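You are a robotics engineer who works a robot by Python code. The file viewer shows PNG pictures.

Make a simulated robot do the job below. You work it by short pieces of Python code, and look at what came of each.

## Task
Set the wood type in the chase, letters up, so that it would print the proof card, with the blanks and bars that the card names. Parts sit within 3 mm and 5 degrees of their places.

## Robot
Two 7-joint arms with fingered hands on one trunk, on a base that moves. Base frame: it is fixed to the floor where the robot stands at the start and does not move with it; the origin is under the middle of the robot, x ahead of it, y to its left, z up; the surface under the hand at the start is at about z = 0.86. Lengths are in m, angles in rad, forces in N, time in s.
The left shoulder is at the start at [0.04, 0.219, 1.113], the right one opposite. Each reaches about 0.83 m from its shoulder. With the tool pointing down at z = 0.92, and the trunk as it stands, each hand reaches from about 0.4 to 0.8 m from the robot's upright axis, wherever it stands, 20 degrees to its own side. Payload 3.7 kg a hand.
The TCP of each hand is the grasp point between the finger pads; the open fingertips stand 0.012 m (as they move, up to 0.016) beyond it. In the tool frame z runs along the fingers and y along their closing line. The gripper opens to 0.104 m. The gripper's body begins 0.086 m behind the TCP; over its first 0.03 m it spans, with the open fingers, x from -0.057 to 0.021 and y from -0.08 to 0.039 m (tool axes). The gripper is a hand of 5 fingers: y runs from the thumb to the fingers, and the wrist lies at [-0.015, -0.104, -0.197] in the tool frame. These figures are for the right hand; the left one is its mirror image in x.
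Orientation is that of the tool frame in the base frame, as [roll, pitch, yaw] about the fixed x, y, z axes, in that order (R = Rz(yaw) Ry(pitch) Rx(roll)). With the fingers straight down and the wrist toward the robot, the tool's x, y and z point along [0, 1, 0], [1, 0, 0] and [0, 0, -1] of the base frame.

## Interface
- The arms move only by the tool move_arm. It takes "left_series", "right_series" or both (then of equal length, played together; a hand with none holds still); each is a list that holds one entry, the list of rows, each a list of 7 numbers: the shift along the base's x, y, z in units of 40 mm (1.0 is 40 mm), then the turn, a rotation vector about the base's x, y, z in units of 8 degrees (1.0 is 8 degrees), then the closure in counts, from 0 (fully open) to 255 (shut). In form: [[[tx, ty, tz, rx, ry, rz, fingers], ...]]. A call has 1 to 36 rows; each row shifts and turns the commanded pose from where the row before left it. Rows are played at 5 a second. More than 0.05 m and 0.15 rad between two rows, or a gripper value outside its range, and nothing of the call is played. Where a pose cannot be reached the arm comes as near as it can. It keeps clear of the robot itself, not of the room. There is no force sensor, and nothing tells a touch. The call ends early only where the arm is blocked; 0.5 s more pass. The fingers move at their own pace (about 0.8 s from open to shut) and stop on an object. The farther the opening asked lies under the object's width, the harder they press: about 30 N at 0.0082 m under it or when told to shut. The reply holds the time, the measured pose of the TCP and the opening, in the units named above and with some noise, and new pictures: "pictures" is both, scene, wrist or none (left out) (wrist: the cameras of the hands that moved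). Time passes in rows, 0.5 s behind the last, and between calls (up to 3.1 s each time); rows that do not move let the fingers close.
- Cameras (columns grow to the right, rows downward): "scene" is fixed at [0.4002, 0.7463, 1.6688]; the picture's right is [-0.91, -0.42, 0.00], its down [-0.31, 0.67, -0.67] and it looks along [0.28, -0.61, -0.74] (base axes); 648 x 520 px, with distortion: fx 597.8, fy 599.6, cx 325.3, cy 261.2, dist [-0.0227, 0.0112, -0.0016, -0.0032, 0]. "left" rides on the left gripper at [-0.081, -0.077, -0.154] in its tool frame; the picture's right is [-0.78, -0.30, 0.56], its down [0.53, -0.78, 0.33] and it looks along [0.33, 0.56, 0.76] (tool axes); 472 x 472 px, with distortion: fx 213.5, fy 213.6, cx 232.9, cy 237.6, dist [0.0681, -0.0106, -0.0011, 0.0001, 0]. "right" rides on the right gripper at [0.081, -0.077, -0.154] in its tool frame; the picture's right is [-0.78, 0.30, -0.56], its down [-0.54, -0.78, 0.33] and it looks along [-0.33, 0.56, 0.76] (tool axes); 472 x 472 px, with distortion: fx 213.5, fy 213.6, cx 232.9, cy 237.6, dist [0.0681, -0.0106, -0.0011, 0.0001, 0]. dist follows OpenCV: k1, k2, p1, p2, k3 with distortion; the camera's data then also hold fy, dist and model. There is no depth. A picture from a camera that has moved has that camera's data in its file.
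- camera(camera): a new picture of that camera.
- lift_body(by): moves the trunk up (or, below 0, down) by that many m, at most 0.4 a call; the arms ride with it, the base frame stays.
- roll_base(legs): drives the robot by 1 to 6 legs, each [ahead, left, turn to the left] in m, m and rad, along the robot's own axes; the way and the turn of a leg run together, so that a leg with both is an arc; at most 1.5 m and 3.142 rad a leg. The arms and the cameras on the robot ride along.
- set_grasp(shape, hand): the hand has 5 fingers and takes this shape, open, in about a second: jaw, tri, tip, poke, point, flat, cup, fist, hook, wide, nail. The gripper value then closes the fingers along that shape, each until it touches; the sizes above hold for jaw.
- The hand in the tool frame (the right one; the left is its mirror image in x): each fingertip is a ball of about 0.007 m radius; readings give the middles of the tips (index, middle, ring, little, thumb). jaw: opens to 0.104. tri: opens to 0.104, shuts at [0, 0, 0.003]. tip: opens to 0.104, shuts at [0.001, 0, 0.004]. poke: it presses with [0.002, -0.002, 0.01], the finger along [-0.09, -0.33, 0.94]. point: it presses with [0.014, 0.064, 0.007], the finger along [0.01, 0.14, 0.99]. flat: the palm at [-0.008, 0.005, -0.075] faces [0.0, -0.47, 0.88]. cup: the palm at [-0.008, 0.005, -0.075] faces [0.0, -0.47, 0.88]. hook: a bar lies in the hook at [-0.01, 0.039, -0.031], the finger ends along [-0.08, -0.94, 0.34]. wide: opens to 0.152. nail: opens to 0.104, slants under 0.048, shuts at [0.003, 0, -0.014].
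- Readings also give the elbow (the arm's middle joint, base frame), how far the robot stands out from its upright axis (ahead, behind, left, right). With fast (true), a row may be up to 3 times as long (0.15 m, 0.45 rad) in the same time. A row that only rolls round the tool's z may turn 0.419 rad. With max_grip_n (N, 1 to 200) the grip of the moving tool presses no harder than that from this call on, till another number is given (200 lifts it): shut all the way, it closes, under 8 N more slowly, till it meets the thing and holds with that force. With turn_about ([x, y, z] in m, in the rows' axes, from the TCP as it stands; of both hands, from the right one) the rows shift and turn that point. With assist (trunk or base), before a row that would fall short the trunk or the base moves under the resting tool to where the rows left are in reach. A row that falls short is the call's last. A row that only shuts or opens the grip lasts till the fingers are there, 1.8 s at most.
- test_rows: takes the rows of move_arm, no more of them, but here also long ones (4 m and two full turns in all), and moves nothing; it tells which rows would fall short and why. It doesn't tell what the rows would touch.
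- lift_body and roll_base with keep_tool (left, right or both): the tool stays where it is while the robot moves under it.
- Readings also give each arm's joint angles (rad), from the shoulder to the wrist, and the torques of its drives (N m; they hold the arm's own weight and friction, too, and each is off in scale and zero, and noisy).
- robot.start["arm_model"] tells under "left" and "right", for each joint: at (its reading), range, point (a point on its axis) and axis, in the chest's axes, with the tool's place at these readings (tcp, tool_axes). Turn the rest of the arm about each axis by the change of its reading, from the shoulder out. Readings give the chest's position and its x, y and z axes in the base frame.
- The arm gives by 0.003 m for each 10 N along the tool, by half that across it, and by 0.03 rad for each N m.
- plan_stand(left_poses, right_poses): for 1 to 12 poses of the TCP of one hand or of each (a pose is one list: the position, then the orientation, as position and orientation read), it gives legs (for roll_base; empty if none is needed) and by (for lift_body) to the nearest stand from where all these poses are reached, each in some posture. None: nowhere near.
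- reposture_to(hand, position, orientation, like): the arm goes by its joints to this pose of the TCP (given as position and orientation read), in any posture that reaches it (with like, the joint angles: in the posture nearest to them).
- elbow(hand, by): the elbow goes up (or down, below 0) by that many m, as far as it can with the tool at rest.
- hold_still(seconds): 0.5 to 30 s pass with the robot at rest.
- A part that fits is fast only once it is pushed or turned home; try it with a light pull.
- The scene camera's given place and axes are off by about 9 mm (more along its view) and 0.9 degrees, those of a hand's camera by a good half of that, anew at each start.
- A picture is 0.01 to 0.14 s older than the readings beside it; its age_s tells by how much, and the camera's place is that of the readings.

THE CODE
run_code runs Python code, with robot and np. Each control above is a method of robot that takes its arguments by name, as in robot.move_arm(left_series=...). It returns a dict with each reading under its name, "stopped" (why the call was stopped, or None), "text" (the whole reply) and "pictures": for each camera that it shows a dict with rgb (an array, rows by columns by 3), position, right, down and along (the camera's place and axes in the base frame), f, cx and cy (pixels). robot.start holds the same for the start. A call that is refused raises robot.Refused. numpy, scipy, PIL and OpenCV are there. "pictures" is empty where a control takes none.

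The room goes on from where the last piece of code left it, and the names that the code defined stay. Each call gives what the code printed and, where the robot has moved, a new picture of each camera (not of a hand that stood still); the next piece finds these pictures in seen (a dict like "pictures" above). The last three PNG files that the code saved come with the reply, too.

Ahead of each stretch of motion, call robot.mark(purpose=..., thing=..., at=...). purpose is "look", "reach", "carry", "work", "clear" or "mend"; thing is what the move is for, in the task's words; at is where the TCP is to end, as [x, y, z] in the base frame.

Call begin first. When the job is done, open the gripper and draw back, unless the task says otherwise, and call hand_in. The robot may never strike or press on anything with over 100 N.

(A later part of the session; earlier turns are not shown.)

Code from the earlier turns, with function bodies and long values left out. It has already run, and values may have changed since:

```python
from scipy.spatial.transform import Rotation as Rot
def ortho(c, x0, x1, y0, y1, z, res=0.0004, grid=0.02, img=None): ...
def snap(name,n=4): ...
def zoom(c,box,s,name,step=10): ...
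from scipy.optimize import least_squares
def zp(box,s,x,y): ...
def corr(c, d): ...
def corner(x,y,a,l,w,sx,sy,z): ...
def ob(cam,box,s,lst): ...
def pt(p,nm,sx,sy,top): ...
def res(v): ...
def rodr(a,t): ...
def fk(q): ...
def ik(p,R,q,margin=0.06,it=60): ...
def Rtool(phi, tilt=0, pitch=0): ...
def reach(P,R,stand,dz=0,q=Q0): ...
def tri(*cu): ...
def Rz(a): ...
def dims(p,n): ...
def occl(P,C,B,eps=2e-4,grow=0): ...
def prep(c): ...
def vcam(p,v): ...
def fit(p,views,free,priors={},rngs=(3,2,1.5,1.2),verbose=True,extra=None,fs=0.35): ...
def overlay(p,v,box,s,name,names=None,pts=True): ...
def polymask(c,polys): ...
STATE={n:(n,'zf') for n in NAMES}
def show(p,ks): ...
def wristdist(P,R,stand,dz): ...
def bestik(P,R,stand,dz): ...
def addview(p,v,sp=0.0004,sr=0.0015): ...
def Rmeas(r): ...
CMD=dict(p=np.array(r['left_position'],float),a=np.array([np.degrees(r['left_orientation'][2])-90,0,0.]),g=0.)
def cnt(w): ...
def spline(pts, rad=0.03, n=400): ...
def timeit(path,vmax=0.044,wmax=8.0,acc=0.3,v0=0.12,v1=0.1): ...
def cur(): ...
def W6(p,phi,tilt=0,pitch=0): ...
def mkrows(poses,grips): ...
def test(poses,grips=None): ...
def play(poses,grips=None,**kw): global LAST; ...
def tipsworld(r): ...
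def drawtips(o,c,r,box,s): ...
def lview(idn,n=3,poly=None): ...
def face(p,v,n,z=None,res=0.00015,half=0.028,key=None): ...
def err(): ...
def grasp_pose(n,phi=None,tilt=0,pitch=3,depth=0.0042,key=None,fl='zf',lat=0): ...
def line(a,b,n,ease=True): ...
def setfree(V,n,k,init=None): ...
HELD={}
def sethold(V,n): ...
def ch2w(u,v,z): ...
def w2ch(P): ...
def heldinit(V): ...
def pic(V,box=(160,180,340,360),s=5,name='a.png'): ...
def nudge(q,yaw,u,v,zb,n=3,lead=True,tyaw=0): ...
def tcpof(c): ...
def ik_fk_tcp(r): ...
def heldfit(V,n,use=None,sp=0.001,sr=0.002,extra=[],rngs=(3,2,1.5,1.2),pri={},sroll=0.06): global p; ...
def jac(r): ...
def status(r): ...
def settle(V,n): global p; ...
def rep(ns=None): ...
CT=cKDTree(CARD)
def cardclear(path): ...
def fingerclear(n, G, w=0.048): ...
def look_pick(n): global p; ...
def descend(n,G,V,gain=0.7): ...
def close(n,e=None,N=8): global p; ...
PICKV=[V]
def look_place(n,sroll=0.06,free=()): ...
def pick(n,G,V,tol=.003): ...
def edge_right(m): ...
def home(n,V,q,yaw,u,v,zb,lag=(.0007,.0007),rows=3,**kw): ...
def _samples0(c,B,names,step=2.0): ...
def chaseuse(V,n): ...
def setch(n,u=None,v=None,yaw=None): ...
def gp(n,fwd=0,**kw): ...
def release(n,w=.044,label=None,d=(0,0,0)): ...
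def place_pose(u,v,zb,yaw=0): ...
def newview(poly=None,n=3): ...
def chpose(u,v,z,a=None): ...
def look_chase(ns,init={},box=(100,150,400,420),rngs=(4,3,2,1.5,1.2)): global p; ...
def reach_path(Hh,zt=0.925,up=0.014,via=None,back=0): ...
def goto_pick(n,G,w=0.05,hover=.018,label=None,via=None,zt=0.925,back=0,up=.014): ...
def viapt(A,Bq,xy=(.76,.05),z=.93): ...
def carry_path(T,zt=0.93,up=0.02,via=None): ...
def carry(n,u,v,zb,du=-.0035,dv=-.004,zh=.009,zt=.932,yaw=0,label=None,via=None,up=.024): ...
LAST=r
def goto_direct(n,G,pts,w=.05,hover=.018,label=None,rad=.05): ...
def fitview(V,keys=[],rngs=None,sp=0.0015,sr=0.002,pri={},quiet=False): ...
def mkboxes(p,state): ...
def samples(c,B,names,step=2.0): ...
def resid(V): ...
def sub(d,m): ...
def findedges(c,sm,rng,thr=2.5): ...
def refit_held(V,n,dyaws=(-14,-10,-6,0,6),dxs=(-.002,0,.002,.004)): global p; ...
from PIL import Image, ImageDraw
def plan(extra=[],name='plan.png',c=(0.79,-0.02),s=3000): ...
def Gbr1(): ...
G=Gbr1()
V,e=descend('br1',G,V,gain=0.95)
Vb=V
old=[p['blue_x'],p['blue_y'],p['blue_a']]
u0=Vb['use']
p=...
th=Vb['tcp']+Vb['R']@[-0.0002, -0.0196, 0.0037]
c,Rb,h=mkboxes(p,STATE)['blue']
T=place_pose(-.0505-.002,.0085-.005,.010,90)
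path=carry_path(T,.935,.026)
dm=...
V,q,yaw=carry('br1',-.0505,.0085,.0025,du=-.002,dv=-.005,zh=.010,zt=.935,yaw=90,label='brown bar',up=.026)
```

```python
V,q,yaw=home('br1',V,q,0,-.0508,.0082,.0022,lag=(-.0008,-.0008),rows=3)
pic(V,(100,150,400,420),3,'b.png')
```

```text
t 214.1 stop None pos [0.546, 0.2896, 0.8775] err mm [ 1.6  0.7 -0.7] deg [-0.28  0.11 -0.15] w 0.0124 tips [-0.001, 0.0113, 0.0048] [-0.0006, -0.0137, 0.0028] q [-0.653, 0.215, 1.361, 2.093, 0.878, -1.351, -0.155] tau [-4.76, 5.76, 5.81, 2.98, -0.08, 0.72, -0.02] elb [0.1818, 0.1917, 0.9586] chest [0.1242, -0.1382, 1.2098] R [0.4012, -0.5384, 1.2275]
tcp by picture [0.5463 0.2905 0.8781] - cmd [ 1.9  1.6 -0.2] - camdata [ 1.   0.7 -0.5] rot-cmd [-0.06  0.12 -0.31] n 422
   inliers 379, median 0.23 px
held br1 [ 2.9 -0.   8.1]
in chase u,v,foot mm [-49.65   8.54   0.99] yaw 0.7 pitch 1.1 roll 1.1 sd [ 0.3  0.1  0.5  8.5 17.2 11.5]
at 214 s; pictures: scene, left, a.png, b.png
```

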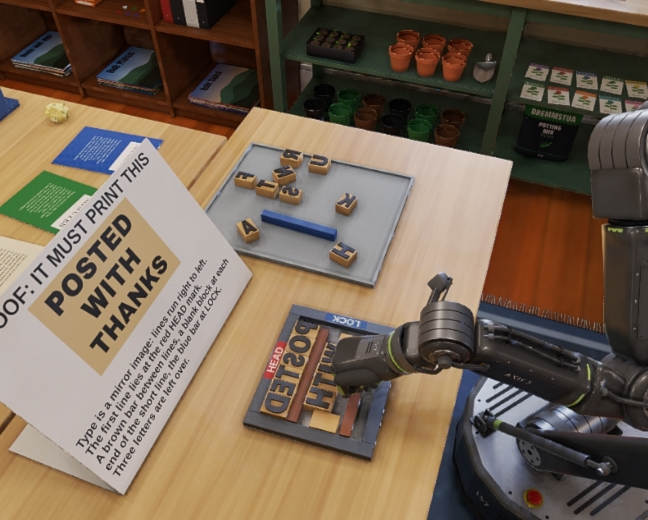

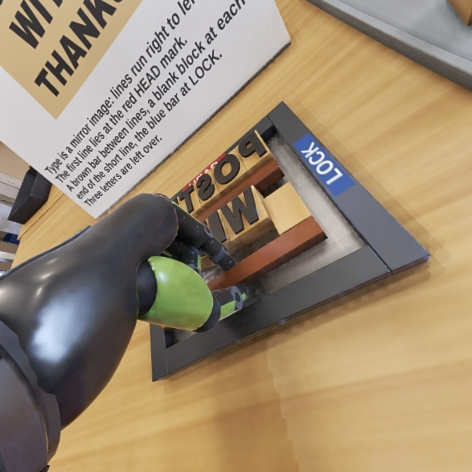

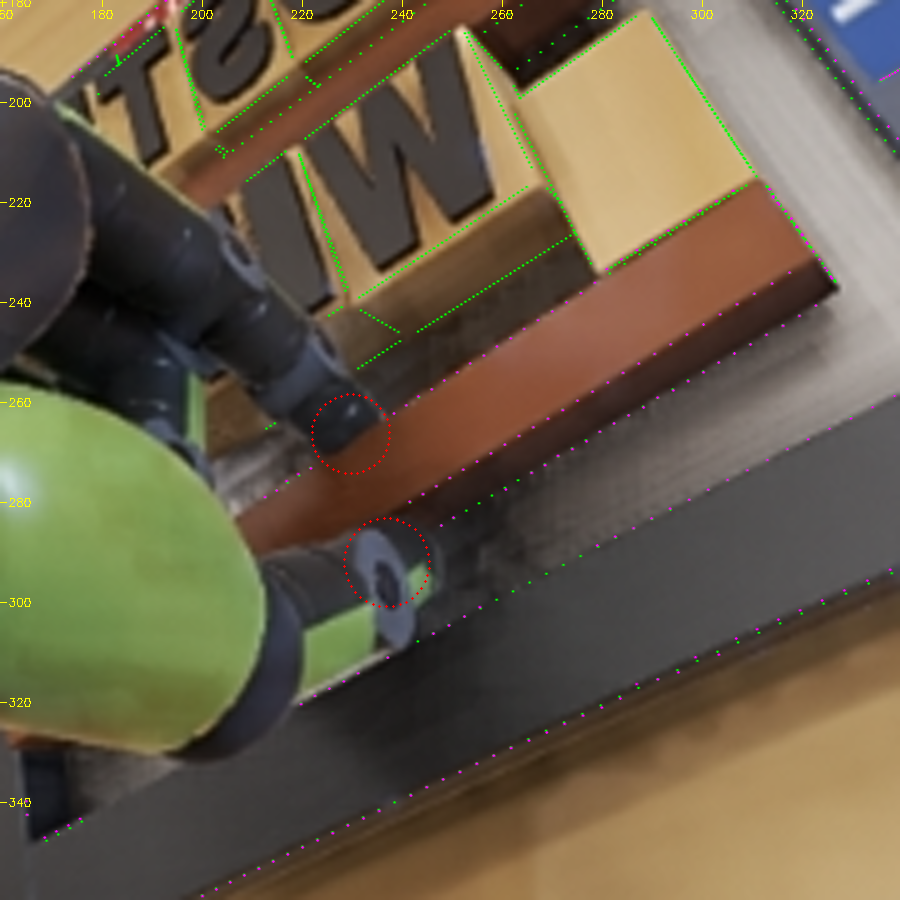

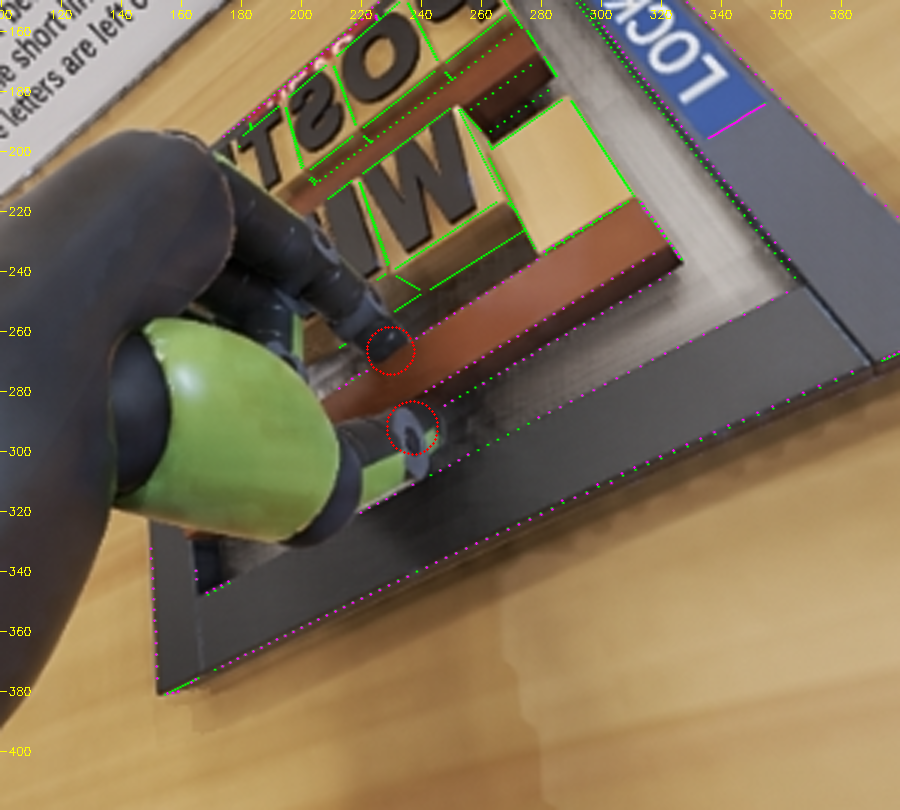

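```python
V=release('br1',w=.020,label='brown bar')
a0=cur(); print(w2ch(V['tcp'])*1000, LAST['left_fingertips'])
ang=np.array([7.5,0,1.5])
Hh=chpose(-.1030,.0078,.8925,ang)
b=a0.copy(); b[2]=.898; c=Hh.copy(); c[2]=.898
path=timeit(spline([a0,b,c,Hh],rad=[.007,.012]),vmax=.025,v0=.2); print(np.array([np.r_[w2ch(w[:3])*1000] for w in path]).round(1))
print(test(np.vstack([path,chpose(-.102,.0078,.8775,ang),chpose(-.078,.0078,.8775,ang)]))['text'])
```

```text
t 215.4 stop None pos [0.5456, 0.2898, 0.8776] err mm [ 1.2  0.9 -0.6] deg [-0.17  0.13 -0.15] w 0.0186 tips [-0.0002, 0.0153, 0.0041] [-0.0011, -0.0173, 0.0029] q [-0.654, 0.215, 1.363, 2.093, 0.878, -1.351, -0.155] tau [-4.79, 5.1, 5.41, 3.32, 0.01, 0.99, -0.03] elb [0.1818, 0.1917, 0.9586] chest [0.1241, -0.1382, 1.2097] R [0.401, -0.5384, 1.2275]
tcp by picture [0.5459 0.2906 0.8782] - cmd [ 1.5  1.7 -0.1] - camdata [ 1.   0.7 -0.5] rot-cmd [-0.03  0.09 -0.3 ] n 419
   inliers 375, median 0.25 px
br1 u -49.1 (-41.2..-57.0) v 8.6 (93.6..-76.3) yaw 1.1
[-50.06857459   5.81315113  16.15389861] [[-0.0002, 0.0153, 0.0041], [0.0095, -0.0018, -0.0587], [0.025, -0.0044, -0.0663], [0.0371, -0.0059, -0.0709], [-0.0011, -0.0173, 0.0029]]
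[[ -51.8    4.3   23.5]
 [ -55.2    4.6   35.3]
 [ -73.7    5.8   36. ]
 [ -90.4    6.9   36. ]
 [-101.3    7.7   34.9]
 [-103.     7.8   30.5]]
every row is in reach
left fingertips at the last pose, as now bent (base frame): [[0.534, 0.29, 0.873], [0.515, 0.298, 0.936], [0.51, 0.313, 0.943], [0.507, 0.325, 0.948], [0.503, 0.286, 0.874]]
at 215 s; pictures: scene, left, a.png
```

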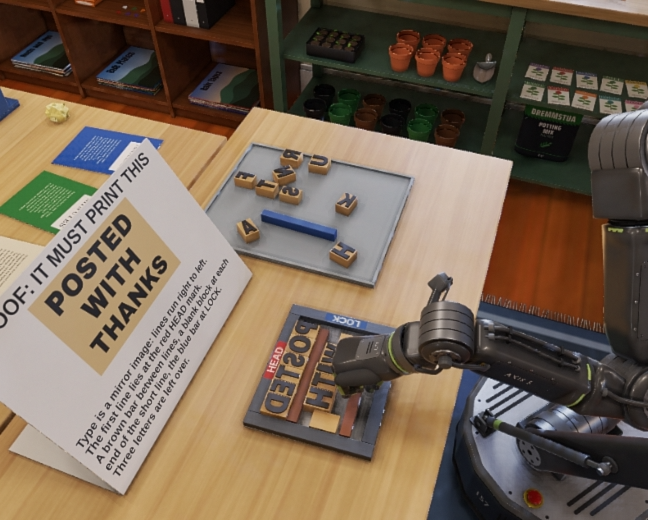

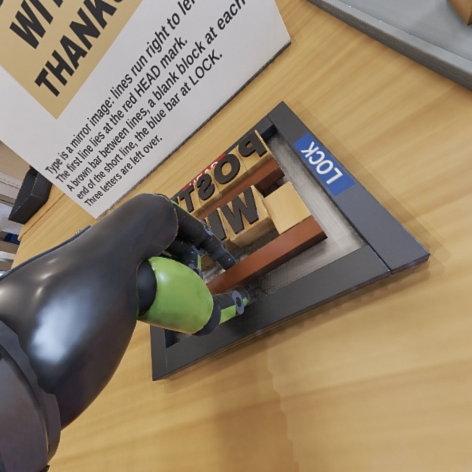

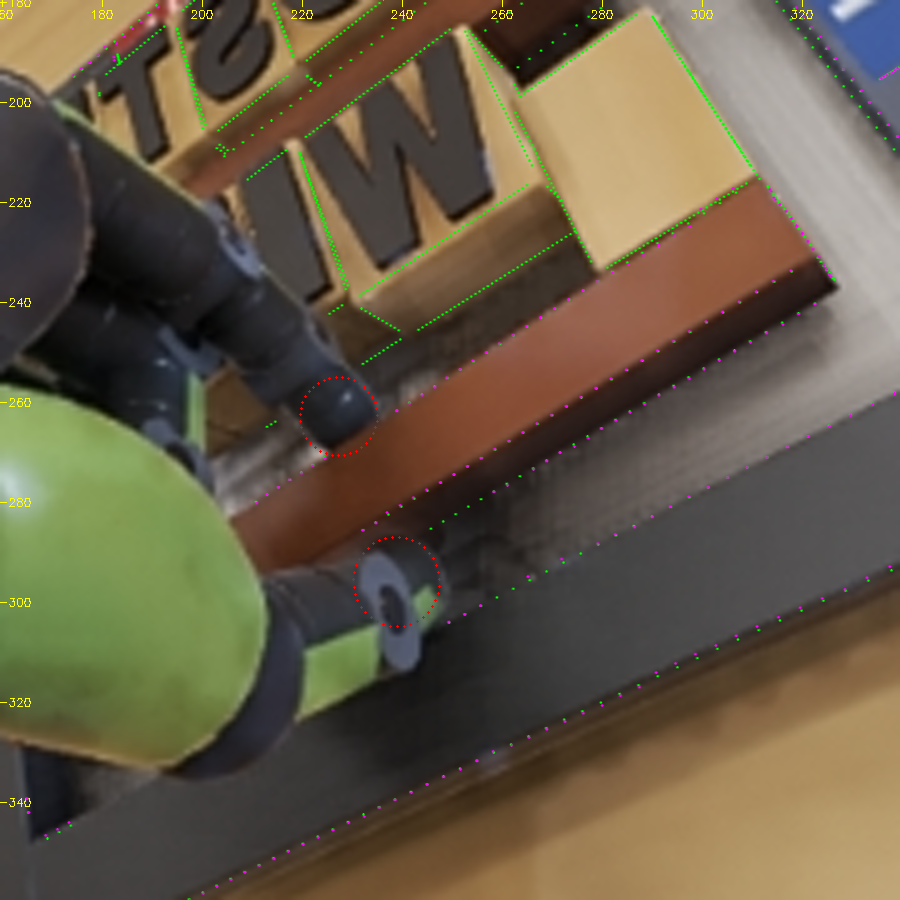

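```python
robot.mark(purpose="reach",thing="brown bar",at=chpose(-.102,.0078,.8775,ang)[:3].tolist())
play(path,[CMD['g']]*3+[cnt(.052)]*(len(path)-3))
V=look_chase(['br1','B2','W'],box=(120,150,400,420))
ti=V['tcp']+V['R']@LAST['left_fingertips'][0]; tt=V['tcp']+V['R']@LAST['left_fingertips'][4]; print('index',(w2ch(ti)*1000).round(1),'thumb',(w2ch(tt)*1000).round(1))
```

```text
t 216.9 stop None pos [0.4942, 0.2868, 0.8924] err mm [ 1.   1.1 -0.1] deg [-0.33  0.28  0.19] w 0.0527 tips [0.0002, 0.033, 0.0039] [-0.0004, -0.0333, 0.0029] q [-0.717, 0.082, 1.471, 2.203, 0.984, -1.379, -0.225] tau [-6.02, 4.24, 5.58, 2.9, -0.02, 0.69, -0.01] elb [0.1422, 0.1714, 0.9651] chest [0.1241, -0.1382, 1.2101] R [0.401, -0.5384, 1.2275]
tcp by picture [0.4936 0.287  0.8918] - cmd [ 0.5  1.3 -0.7] - camdata [ 0.7  1.3 -0. ] rot-cmd [-0.15  0.39  0.1 ] n 377
   inliers 341, median 0.23 px
br1 u -49.0 (-41.1..-57.0) v 8.5 (93.5..-76.5) yaw 1.3
B2 u -18.1 (1.9..-38.0) v -62.6 (-48.6..-76.6) yaw -0.9
W u -2.0 (17.9..-21.9) v -28.6 (-8.6..-48.7) yaw -0.5
tcp in chase [-102.4    9.1   29.8]
index [-69.3   9.3  26.6] thumb [-135.6    8.6   26.3]
at 217 s; pictures: scene, left, a.png
```

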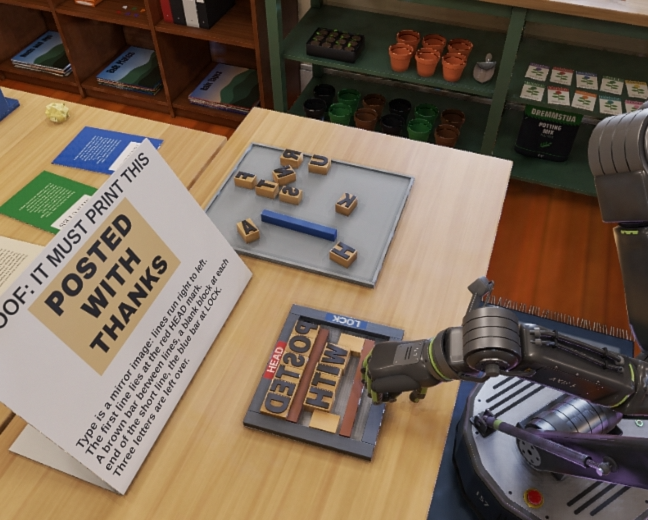

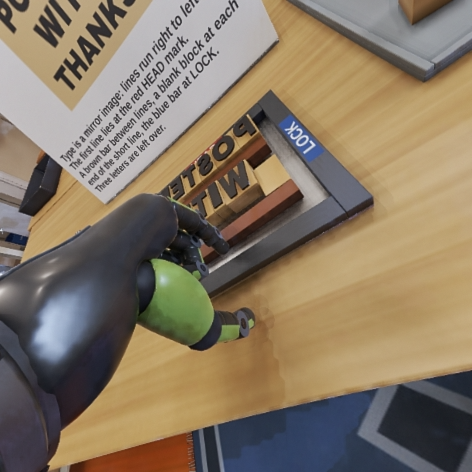

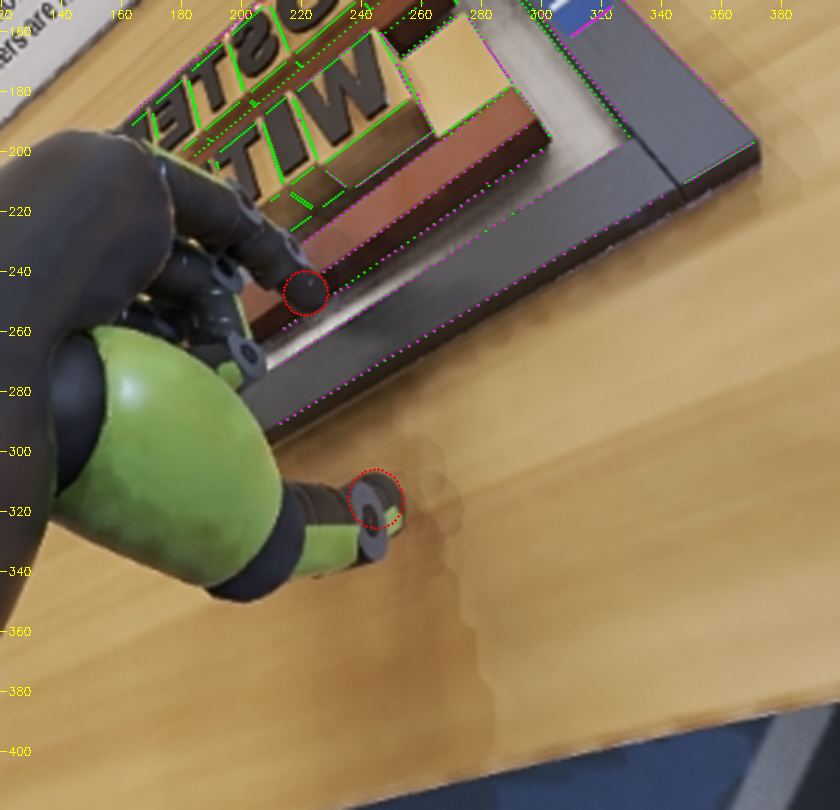

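```python
a0=cur(); b=chpose(-.1020,.0074,.8783,ang); c=chpose(-.0795,.0074,.8783,ang)
path=np.vstack([timeit(spline([a0,b,c],rad=[.004]),vmax=.009,v0=.4,v1=.25)]); print(np.array([np.r_[w2ch(w[:3])*1000] for w in path]).round(1))
robot.mark(purpose="work",thing="brown bar",at=c[:3].tolist())
play(path)
V=look_chase(['br1','B2','W'],init={'br1':dict(u=-.029,yaw=0),'B2':dict(u=-.001),'W':dict(u=-.0005)},box=(120,150,400,420))
ti=V['tcp']+V['R']@LAST['left_fingertips'][0]; print('index',(w2ch(ti)*1000).round(1))
```

```text
[[-102.7    7.7   26.1]
 [-102.2    7.5   19.5]
 [ -95.7    7.4   16.3]
 [ -88.1    7.4   16.3]
 [ -82.7    7.4   16.3]
 [ -79.5    7.4   16.3]]
t 218.5 stop None pos [0.5188, 0.2883, 0.8785] err mm [ 2.3 -0.1  0.2] deg [-0.19  0.12 -0.21] w 0.0525 tips [0.0002, 0.033, 0.0039] [-0.0004, -0.0333, 0.0029] q [-0.677, 0.133, 1.412, 2.138, 0.927, -1.349, -0.223] tau [-4.85, 4.68, 5.34, 2.99, 0.0, 0.88, 0.09] elb [0.1596, 0.1774, 0.9594] chest [0.1241, -0.1382, 1.2101] R [0.401, -0.5384, 1.2275]
tcp by picture [0.5183 0.2895 0.8785] - cmd [1.8 1.1 0.2] - camdata [ 0.1  1.3 -0.1] rot-cmd [ 0.03  0.2  -0.28] n 363
   inliers 322, median 0.21 px
br1 u -29.0 (-21.1..-36.9) v 8.1 (93.1..-76.9) yaw -0.3
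B2 u -3.5 (16.5..-23.4) v -63.5 (-49.6..-77.5) yaw -0.8
W u -3.4 (16.5..-23.3) v -28.7 (-8.7..-48.8) yaw -0.3
tcp in chase [-77.6   8.3  16.5]
index [-44.5   8.3  13.4]
at 218 s; pictures: scene, left, a.png
```

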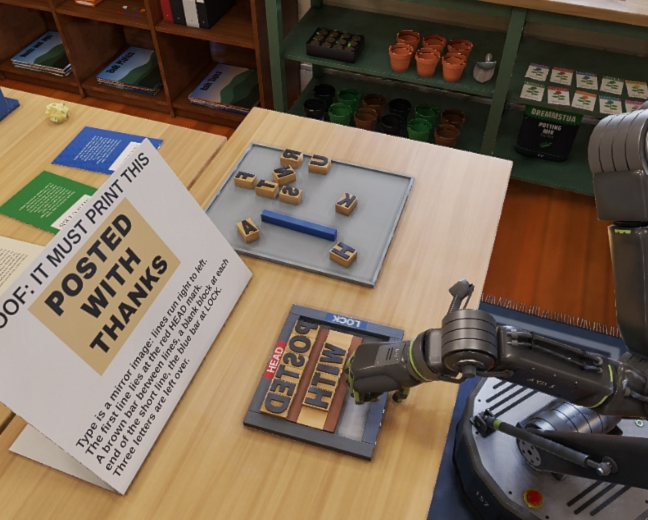

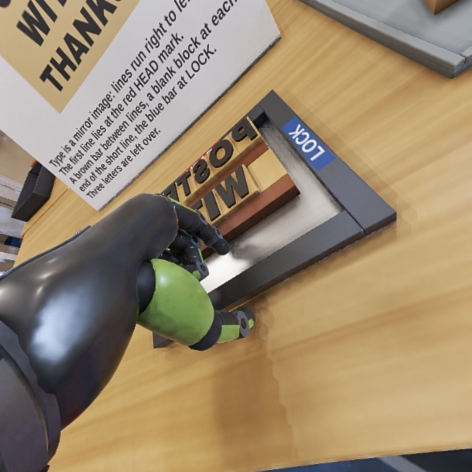

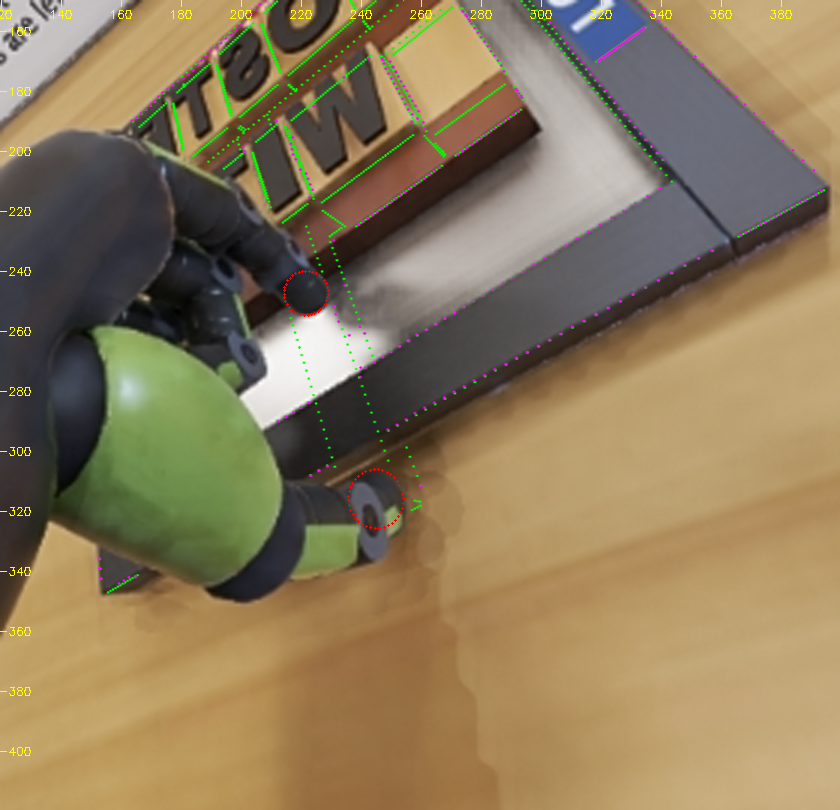

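```python
setch('B1',u=-.0003); setch('B2',u=-.0003,v=-.062,yaw=0); setch('W',u=-.0003,v=-.028,yaw=0)
V=look_chase(['br1','B2','W','I','P','O'],init={'br1':dict(u=-.028,v=.0085,yaw=90)},box=(180,110,340,270),rngs=(2.5,2,1.5,1.2))
pic(V,(190,110,340,260),6)
ti=V['tcp']+V['R']@LAST['left_fingertips'][0]; print('index',(w2ch(ti)*1000).round(1))
s=robot.camera(camera='scene')['pictures']['scene']['rgb']
Image.fromarray(s[295:470,235:415]).resize((900,875),Image.LANCZOS).save('s.png')
```

```text
tcp by picture [0.5184 0.2895 0.8785] - cmd [1.9 1.1 0.2] - camdata [ 0.1  1.3 -0.1] rot-cmd [ 0.04  0.21 -0.3 ] n 374
   inliers 340, median 0.21 px
br1 u -27.2 (-19.3..-35.1) v 8.1 (93.1..-76.9) yaw 0.3
B2 u 1.6 (21.5..-18.4) v -63.6 (-49.7..-77.6) yaw -0.3
W u 1.7 (21.6..-18.3) v -28.7 (-8.6..-48.7) yaw 0.0
I u -0.1 (19.8..-20.0) v 0.2 (8.0..-7.6) yaw 0.3
P u 56.5 (76.4..36.5) v -62.6 (-49.2..-75.9) yaw 0.4
O u 57.1 (77.0..37.1) v -31.7 (-14.2..-49.2) yaw 0.1
tcp in chase [-77.5   8.3  16.5]
index [-44.4   8.3  13.4]
at 218 s; pictures: a.png, s.png
```

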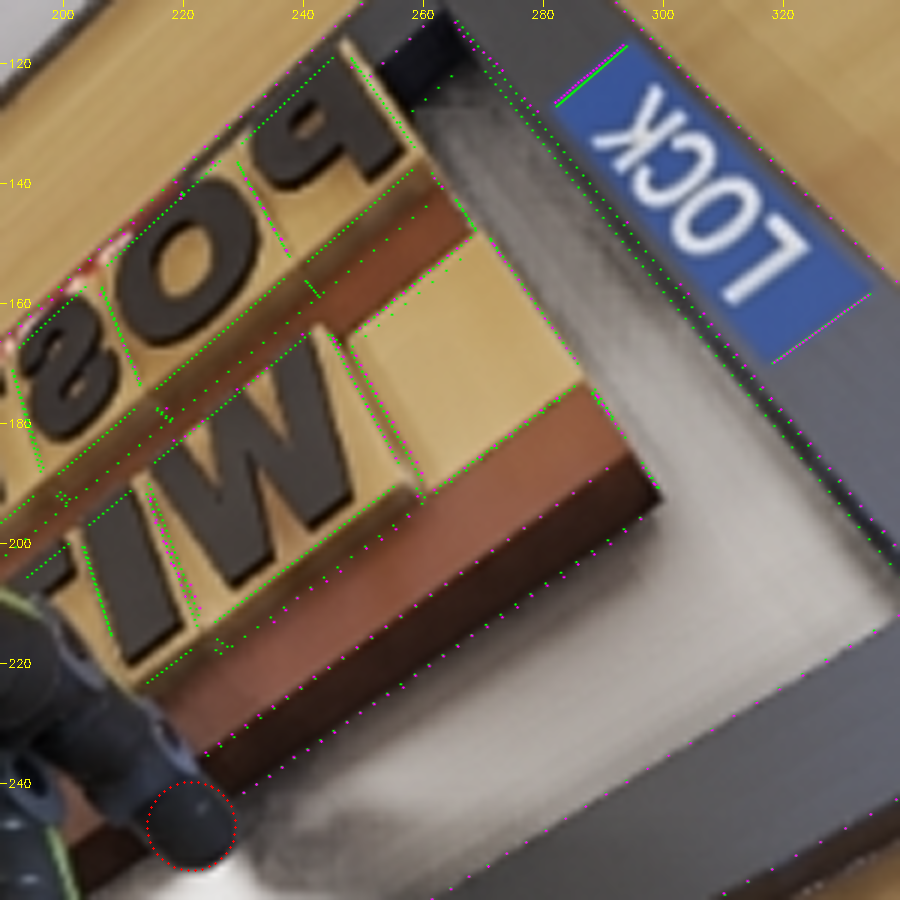

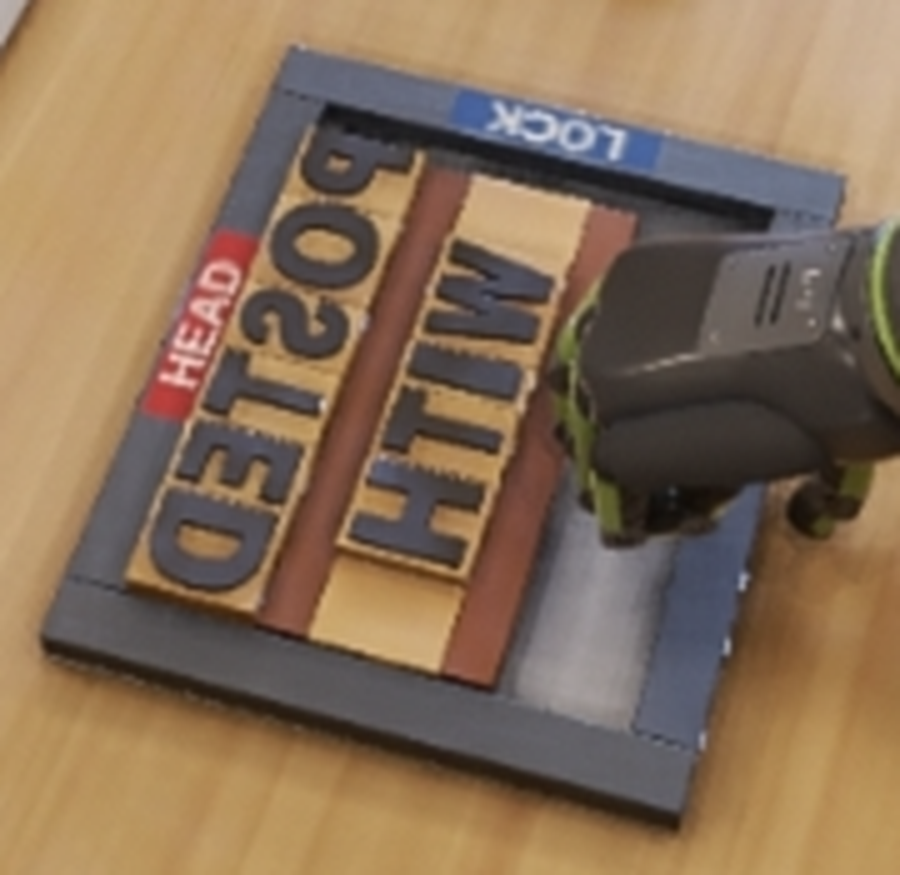

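```python
setch('br2',u=.0288,v=.0085,yaw=90)
for m in ('B1','H1','T3','I','W','B2'): setch(m,u=.0008)
def GS1(): return gp('S1',fwd=-.0039)
G=GS1(); print(G)
V=goto_pick('S1',G,w=.046,back=.002,up=.02,zt=.925)
```

```text
[ 0.82647027 -0.05186068  0.88649719  3.27918824  0.          3.        ]
15 card (0.111, 8, 0) every row is in reach
t 222.5 stop None pos [0.8269, -0.0527, 0.9039] err mm [ 0.4 -0.8 -0.6] deg [-0.12  0.04  0.06] w 0.046 tips [0.0, 0.0301, 0.0045] [-0.0002, -0.0308, 0.0035] q [0.391, 0.581, 0.084, 1.642, 0.178, -1.48, 0.552] tau [9.51, 6.75, 4.68, 3.94, -0.5, 0.72, -0.05] elb [0.4793, 0.0914, 0.9672] chest [0.1263, -0.1402, 1.2098] R [0.4025, -0.5392, 1.2237]
tcp by picture [ 0.8262 -0.052   0.9045] - cmd [-0.3 -0.2 -0. ] - camdata [0.6 0.1 0.3] rot-cmd [ 0.02  0.13 -0.12] n 640
   inliers 598, median 0.17 px
S1 moved by fit [ 0.9 -0.   0.9]
at 223 s; pictures: scene, right, left, a.png
```

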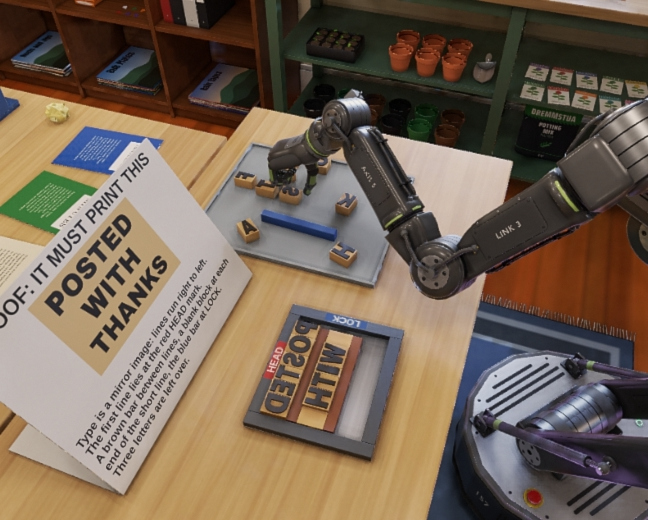

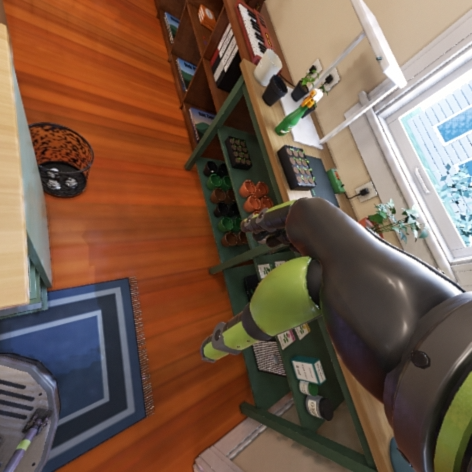

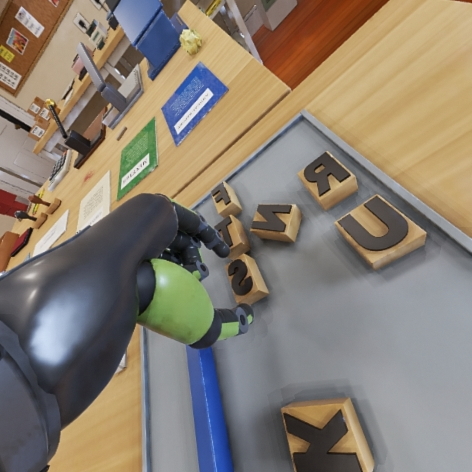

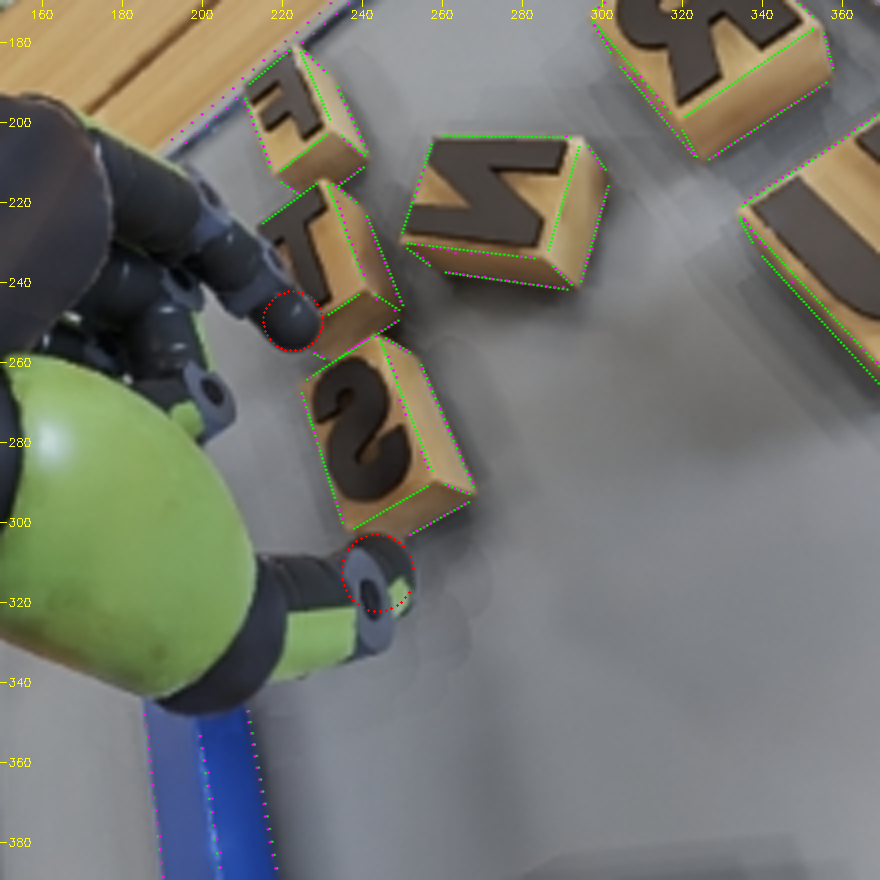

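```python
G=gp('S1',fwd=-.0046)
V,e=descend('S1',G,V,gain=0.7)
pic(V,(170,180,320,330),6,'b.png')
if np.abs(e[:2]).max()<.003 and abs(e[2])<.003:
    V=close('S1',e); PICKV.append(V); print(HELD)
```

```text
t 223.6 stop None pos [0.8269, -0.0504, 0.8857] err mm [-0.   1.5 -0.8] deg [-0.01  0.1  -0.35] w 0.046 tips [0.0, 0.0301, 0.0045] [-0.0002, -0.0308, 0.0035] q [0.368, 0.567, 0.082, 1.611, 0.161, -1.429, 0.564] tau [9.58, 6.08, 4.59, 3.93, -0.65, 0.74, 0.02] elb [0.4723, 0.092, 0.9651] chest [0.1264, -0.1402, 1.2098] R [0.4026, -0.5392, 1.2236]
tcp by picture [ 0.8278 -0.0504  0.8856] - cmd [ 0.9  1.4 -0.9] - camdata [ 0.8  0.5 -0.3] rot-cmd [ 0.01  0.12 -0.51] n 724
   inliers 632, median 0.19 px
off the grasp pose (tool x,y; up) mm [ 1.5  1.2 -0.9]
t 224.7 stop None pos [0.8273, -0.051, 0.8859] err mm [ 0.4  0.9 -0.6] deg [-0.12  0.09 -0.35] w 0.0361 tips [0.0002, 0.0246, 0.0041] [0.0001, -0.0264, 0.0028] q [0.368, 0.567, 0.08, 1.611, 0.161, -1.429, 0.564] tau [8.89, 6.53, 4.79, 4.45, -0.53, 0.69, 0.04] elb [0.4723, 0.092, 0.9651] chest [0.1265, -0.1403, 1.2098] R [0.4027, -0.5392, 1.2236]
tcp by picture [ 0.828  -0.051   0.8858] - cmd [ 1.1  0.9 -0.8] - camdata [ 0.8  0.4 -0.2] rot-cmd [ 0.    0.11 -0.51] n 663
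   inliers 610, median 0.18 px
held S1 [-1.5 -0.2 10.6]
yaw to hand -0.2
{'n': 'S1', 't': array([-0.00146035, -0.00017097,  0.01063455]), 'R': array([[ 5.24065577e-03,  9.99986252e-01,  1.77217125e-04],
       [ 9.98713692e-01, -5.24292432e-03,  5.04328570e-02],
       [ 5.04330927e-02, -8.73120732e-05, -9.98727438e-01]])}
at 225 s; pictures: scene, left, b.png, a.png
```

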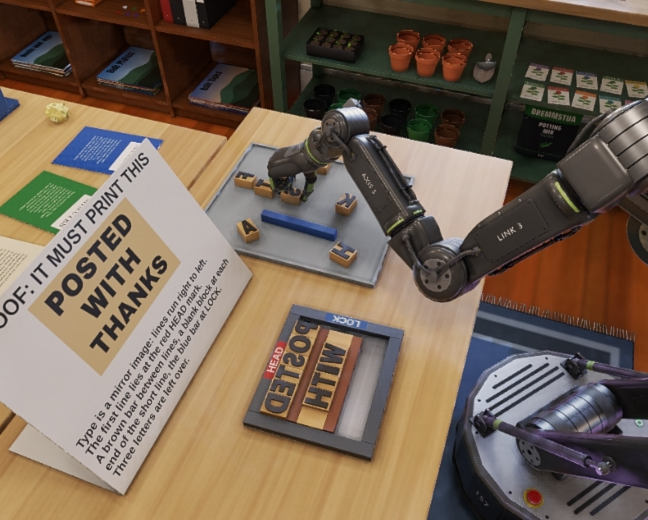

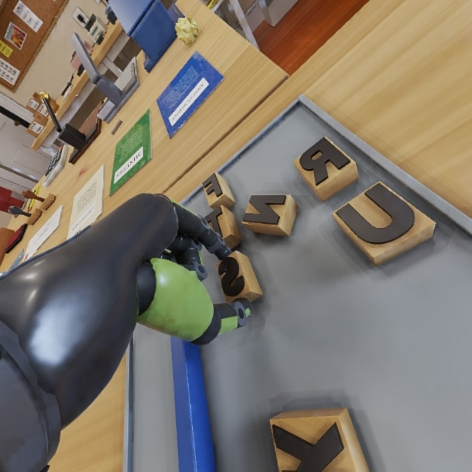

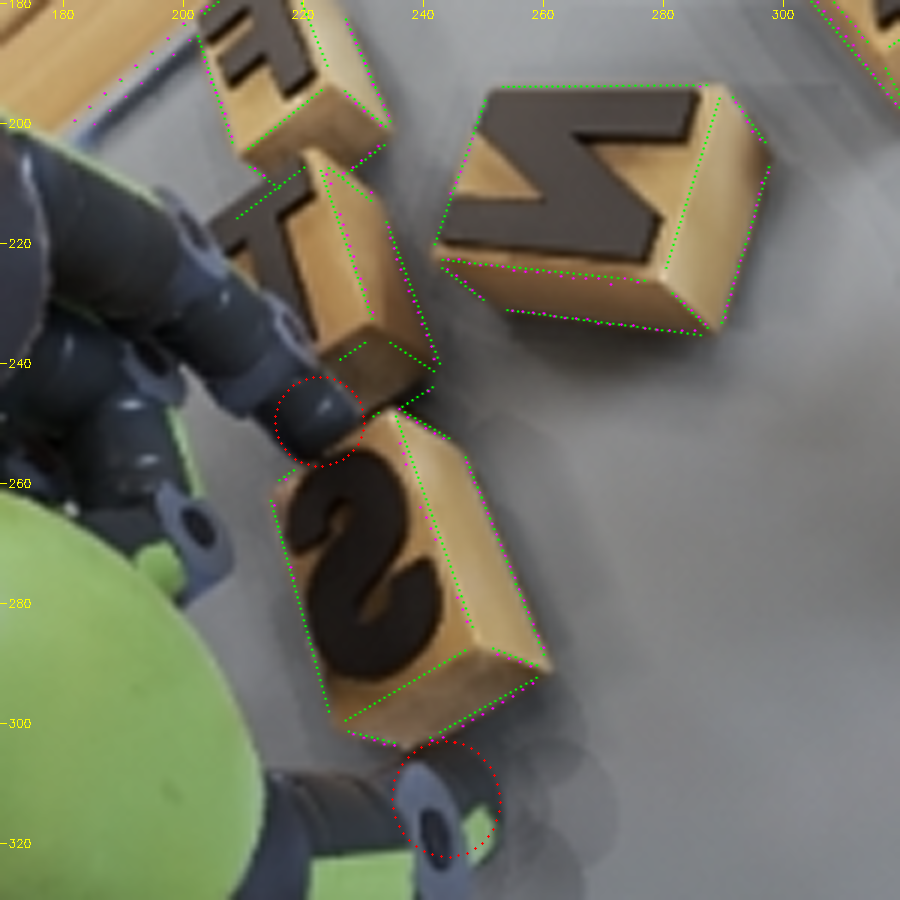

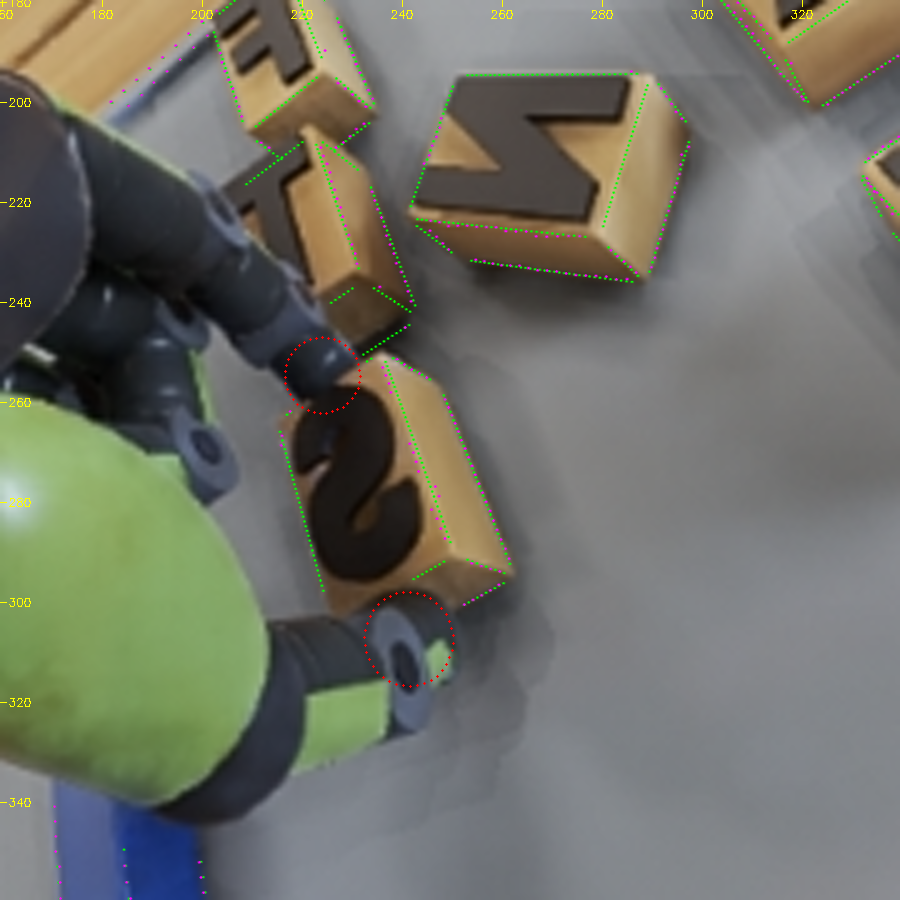

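```python
def refit_tray(V,ns,d=(0,0,0)):
    global p
    u0=V['use']; V['use']=list(ns); ks=[n+s for n in ns for s in('_x','_y','_a')]; old=np.array([p[k] for k in ks])
    for n in ns: p[n+'_x']+=d[0]; p[n+'_y']+=d[1]; p[n+'_a']+=d[2]
    p=fit(p,[V],ks,{k:(p[k],.003 if k[-1]!='a' else .05) for k in ks},verbose=False,rngs=(3,2,1.5,1.2)); V['use']=u0
    print(ns,((np.array([p[k] for k in ks])-old).reshape(-1,3)*[1000,1000,57.3]).round(1))
refit_tray(V,['T1'],(.003,0,0))
def pose3(u,v,zc,th,yaw=0,roll=0):
    R=Rz(p['c_a']+np.radians(yaw))@Rot.from_euler('YX',[th,roll],degrees=True).as_matrix()@HELD['R'].T
    s=least_squares(lambda a:Rot.from_matrix(Rtool(*a)@R.T).as_rotvec(),[np.degrees(np.arctan2(R[1,1],R[0,1])),0,0]).x
    return np.r_[ch2w(u,v,zc)-R@HELD['t'],s]
def edges3(n):
    k=n+'h'; c=np.array([p[k+s] for s in('_x','_y','_z')]); R=Rot.from_euler('ZYX',[p[k+'_a'],p[k+'_p'],p[k+'_r']]).as_matrix(); l,w,h=dims(p,n)
    for nm,sx in(('front',1),('back',-1)):
        print(nm,'foot corners L,R',[(w2ch(c+R@[sx*l/2,sy*w/2,-h/2])*1000).round(1).tolist() for sy in(1,-1)])
def carry3(n,v,dv=-.005,zt=.934,via=None,up=.024):
    T=pose3(-.0588,v+dv,.0245,6); E=pose3(-.0556,v,.016,0)
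    path=carry_path(T,zt,up,via); 
    cc=cardclear(path); t=test(np.vstack([path,pose3(-.055,v+dv,.0215,6),E]))['text']; print(len(path),'card',cc,t.split('\n')[0],T[3:].round(1))
    assert t.startswith('every row') and cc[0]>0.008
    robot.mark(purpose="carry",thing="wood type letter "+n[0],at=E[:3].tolist())
    play(path,255); r=look_place(n); edges3(n); return r
vS=.09395-dims(p,'S1')[1]/2; print(vS)
V,q,yaw=carry3('S1',vS)
```

```text
['T1'] [[ 2.9  0.  -0.5]]
0.08149731121437116
16 card (0.096, 5, 0) every row is in reach [ 7.2 -0.  -3.1]
t 229.1 stop None pos [0.528, 0.3619, 0.8964] err mm [-0.6  0.8 -0.7] deg [-0.19 -0.12 -0.07] w 0.0365 tips [0.0002, 0.0246, 0.0041] [0.0001, -0.0264, 0.0028] q [-0.609, 0.34, 1.567, 1.871, 0.955, -1.531, -0.372] tau [-4.87, 7.0, 5.17, 3.56, 0.06, 0.81, -0.02] elb [0.215, 0.2145, 0.9656] chest [0.1243, -0.1382, 1.2092] R [0.4013, -0.5386, 1.227]
tcp by picture [0.5292 0.3633 0.896 ] - cmd [ 0.6  2.2 -1.1] - camdata [ 0.7  0.9 -0.7] rot-cmd [-0.07 -0.21 -0.11] n 388
   inliers 315, median 0.15 px
held S1 [-1.2 -0.6 10.6]
in chase u,v,foot mm [-58.32  78.84  13.48] yaw 0.7 pitch 5.7 roll -2.9 sd [ 0.3  0.3  0.5 10.6 11.4 14.3]
front foot corners L,R [[-39.7, 91.0, 10.9], [-39.3, 66.1, 12.2]]
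back foot corners L,R [[-79.3, 90.5, 14.9], [-78.9, 65.7, 16.2]]
at 229 s; pictures: scene, right, left, a.png
```

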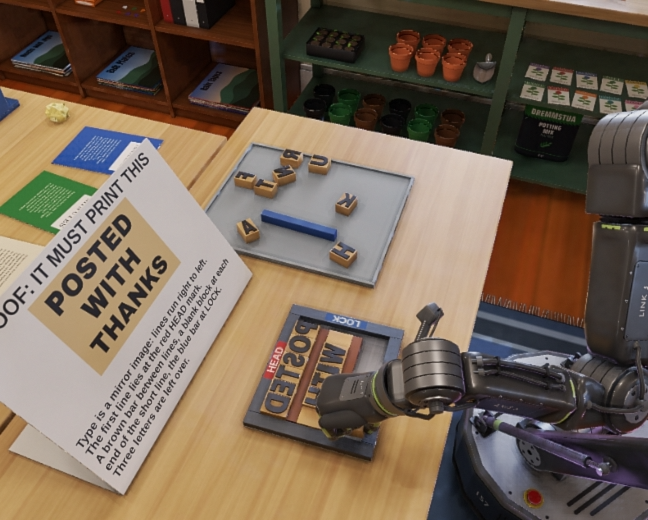

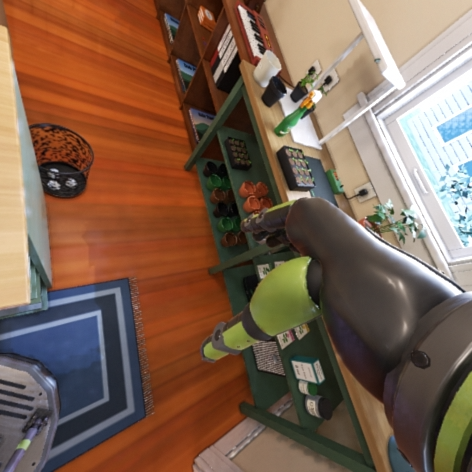

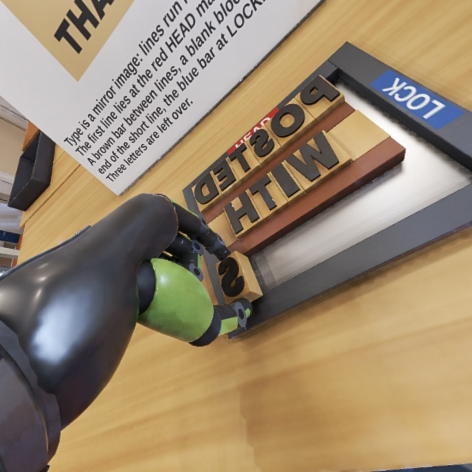

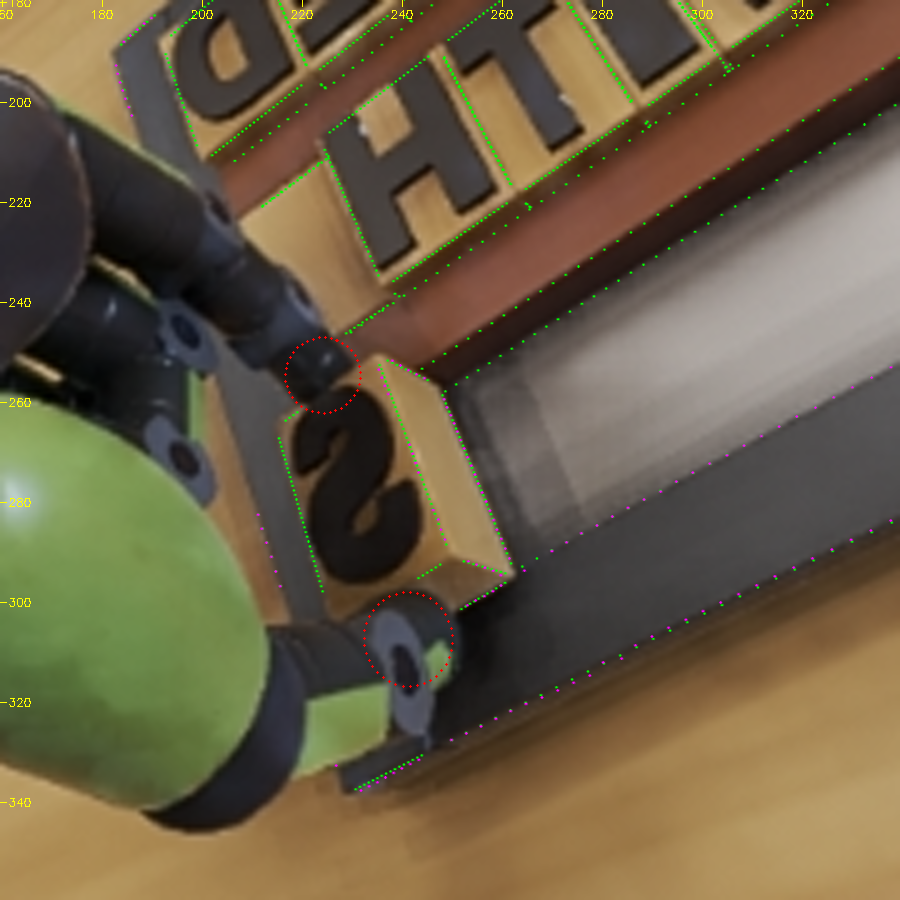

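```python
def home3(n,V,q,yaw,v,zb=.006,lag=(-.001,-.0008,.0003),u0=0):
    roll=np.degrees(p[n+'h_r']); y=0 if abs(yaw)>1.0 else yaw
    L=np.r_[Rz(p['c_a'])@np.array(lag),0,0,0]; v0=min(q[1],v-.0015)
    P=[pose3(u0-.0558,v0,.0225,6,y,roll),pose3(u0-.0543,v0,.0220,5.5,y,roll),pose3(u0-.0548,v0+(v-v0)*.2,.0192,3,y,roll),pose3(u0-.0554,v0+(v-v0)*.7,.0104+zb,.6,y,roll),pose3(u0-.0555,v,.010+zb,0,y,roll)]
    P=np.array(P)+L; print(P[-1][3:].round(1))
    play(P); r=look_place(n,0.06); edges3(n); print('tcp z',r[0]['tcp'][2]); return r
V,q,yaw=home3('S1',V,q,yaw,vS,zb=.0055)
```

```text
[ 7.1 -0.   2.8]
t 230.2 stop None pos [0.5312, 0.3642, 0.8897] err mm [ 1.5 -1.   1.3] deg [-0.23  0.08 -0.18] w 0.0369 tips [0.0002, 0.0247, 0.0033] [0.0001, -0.0264, 0.0028] q [-0.578, 0.276, 1.592, 1.871, 0.984, -1.438, -0.454] tau [-6.33, 5.74, 5.24, 2.49, 0.06, 0.69, -0.08] elb [0.2093, 0.1957, 0.9532] chest [0.1224, -0.1383, 1.2092] R [0.4006, -0.5398, 1.2268]
tcp by picture [0.5305 0.3658 0.8893] - cmd [0.8 0.5 0.9] - camdata [-0.9  1.7 -0.1] rot-cmd [-0.09 -0.04 -0.24] n 366
   inliers 316, median 0.17 px
held S1 [-1.2 -0.8 10.6]
in chase u,v,foot mm [-55.81  81.11   6.77] yaw 0.2 pitch -0.1 roll -3.5 sd [ 0.4  0.3  0.5 10.4 11.4 14. ]
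front foot corners L,R [[-35.9, 93.0, 6.1], [-35.8, 68.1, 7.6]]
back foot corners L,R [[-75.8, 92.9, 6.0], [-75.7, 68.0, 7.5]]
tcp z 0.8893484280091533
at 230 s; pictures: scene, left, a.png
```

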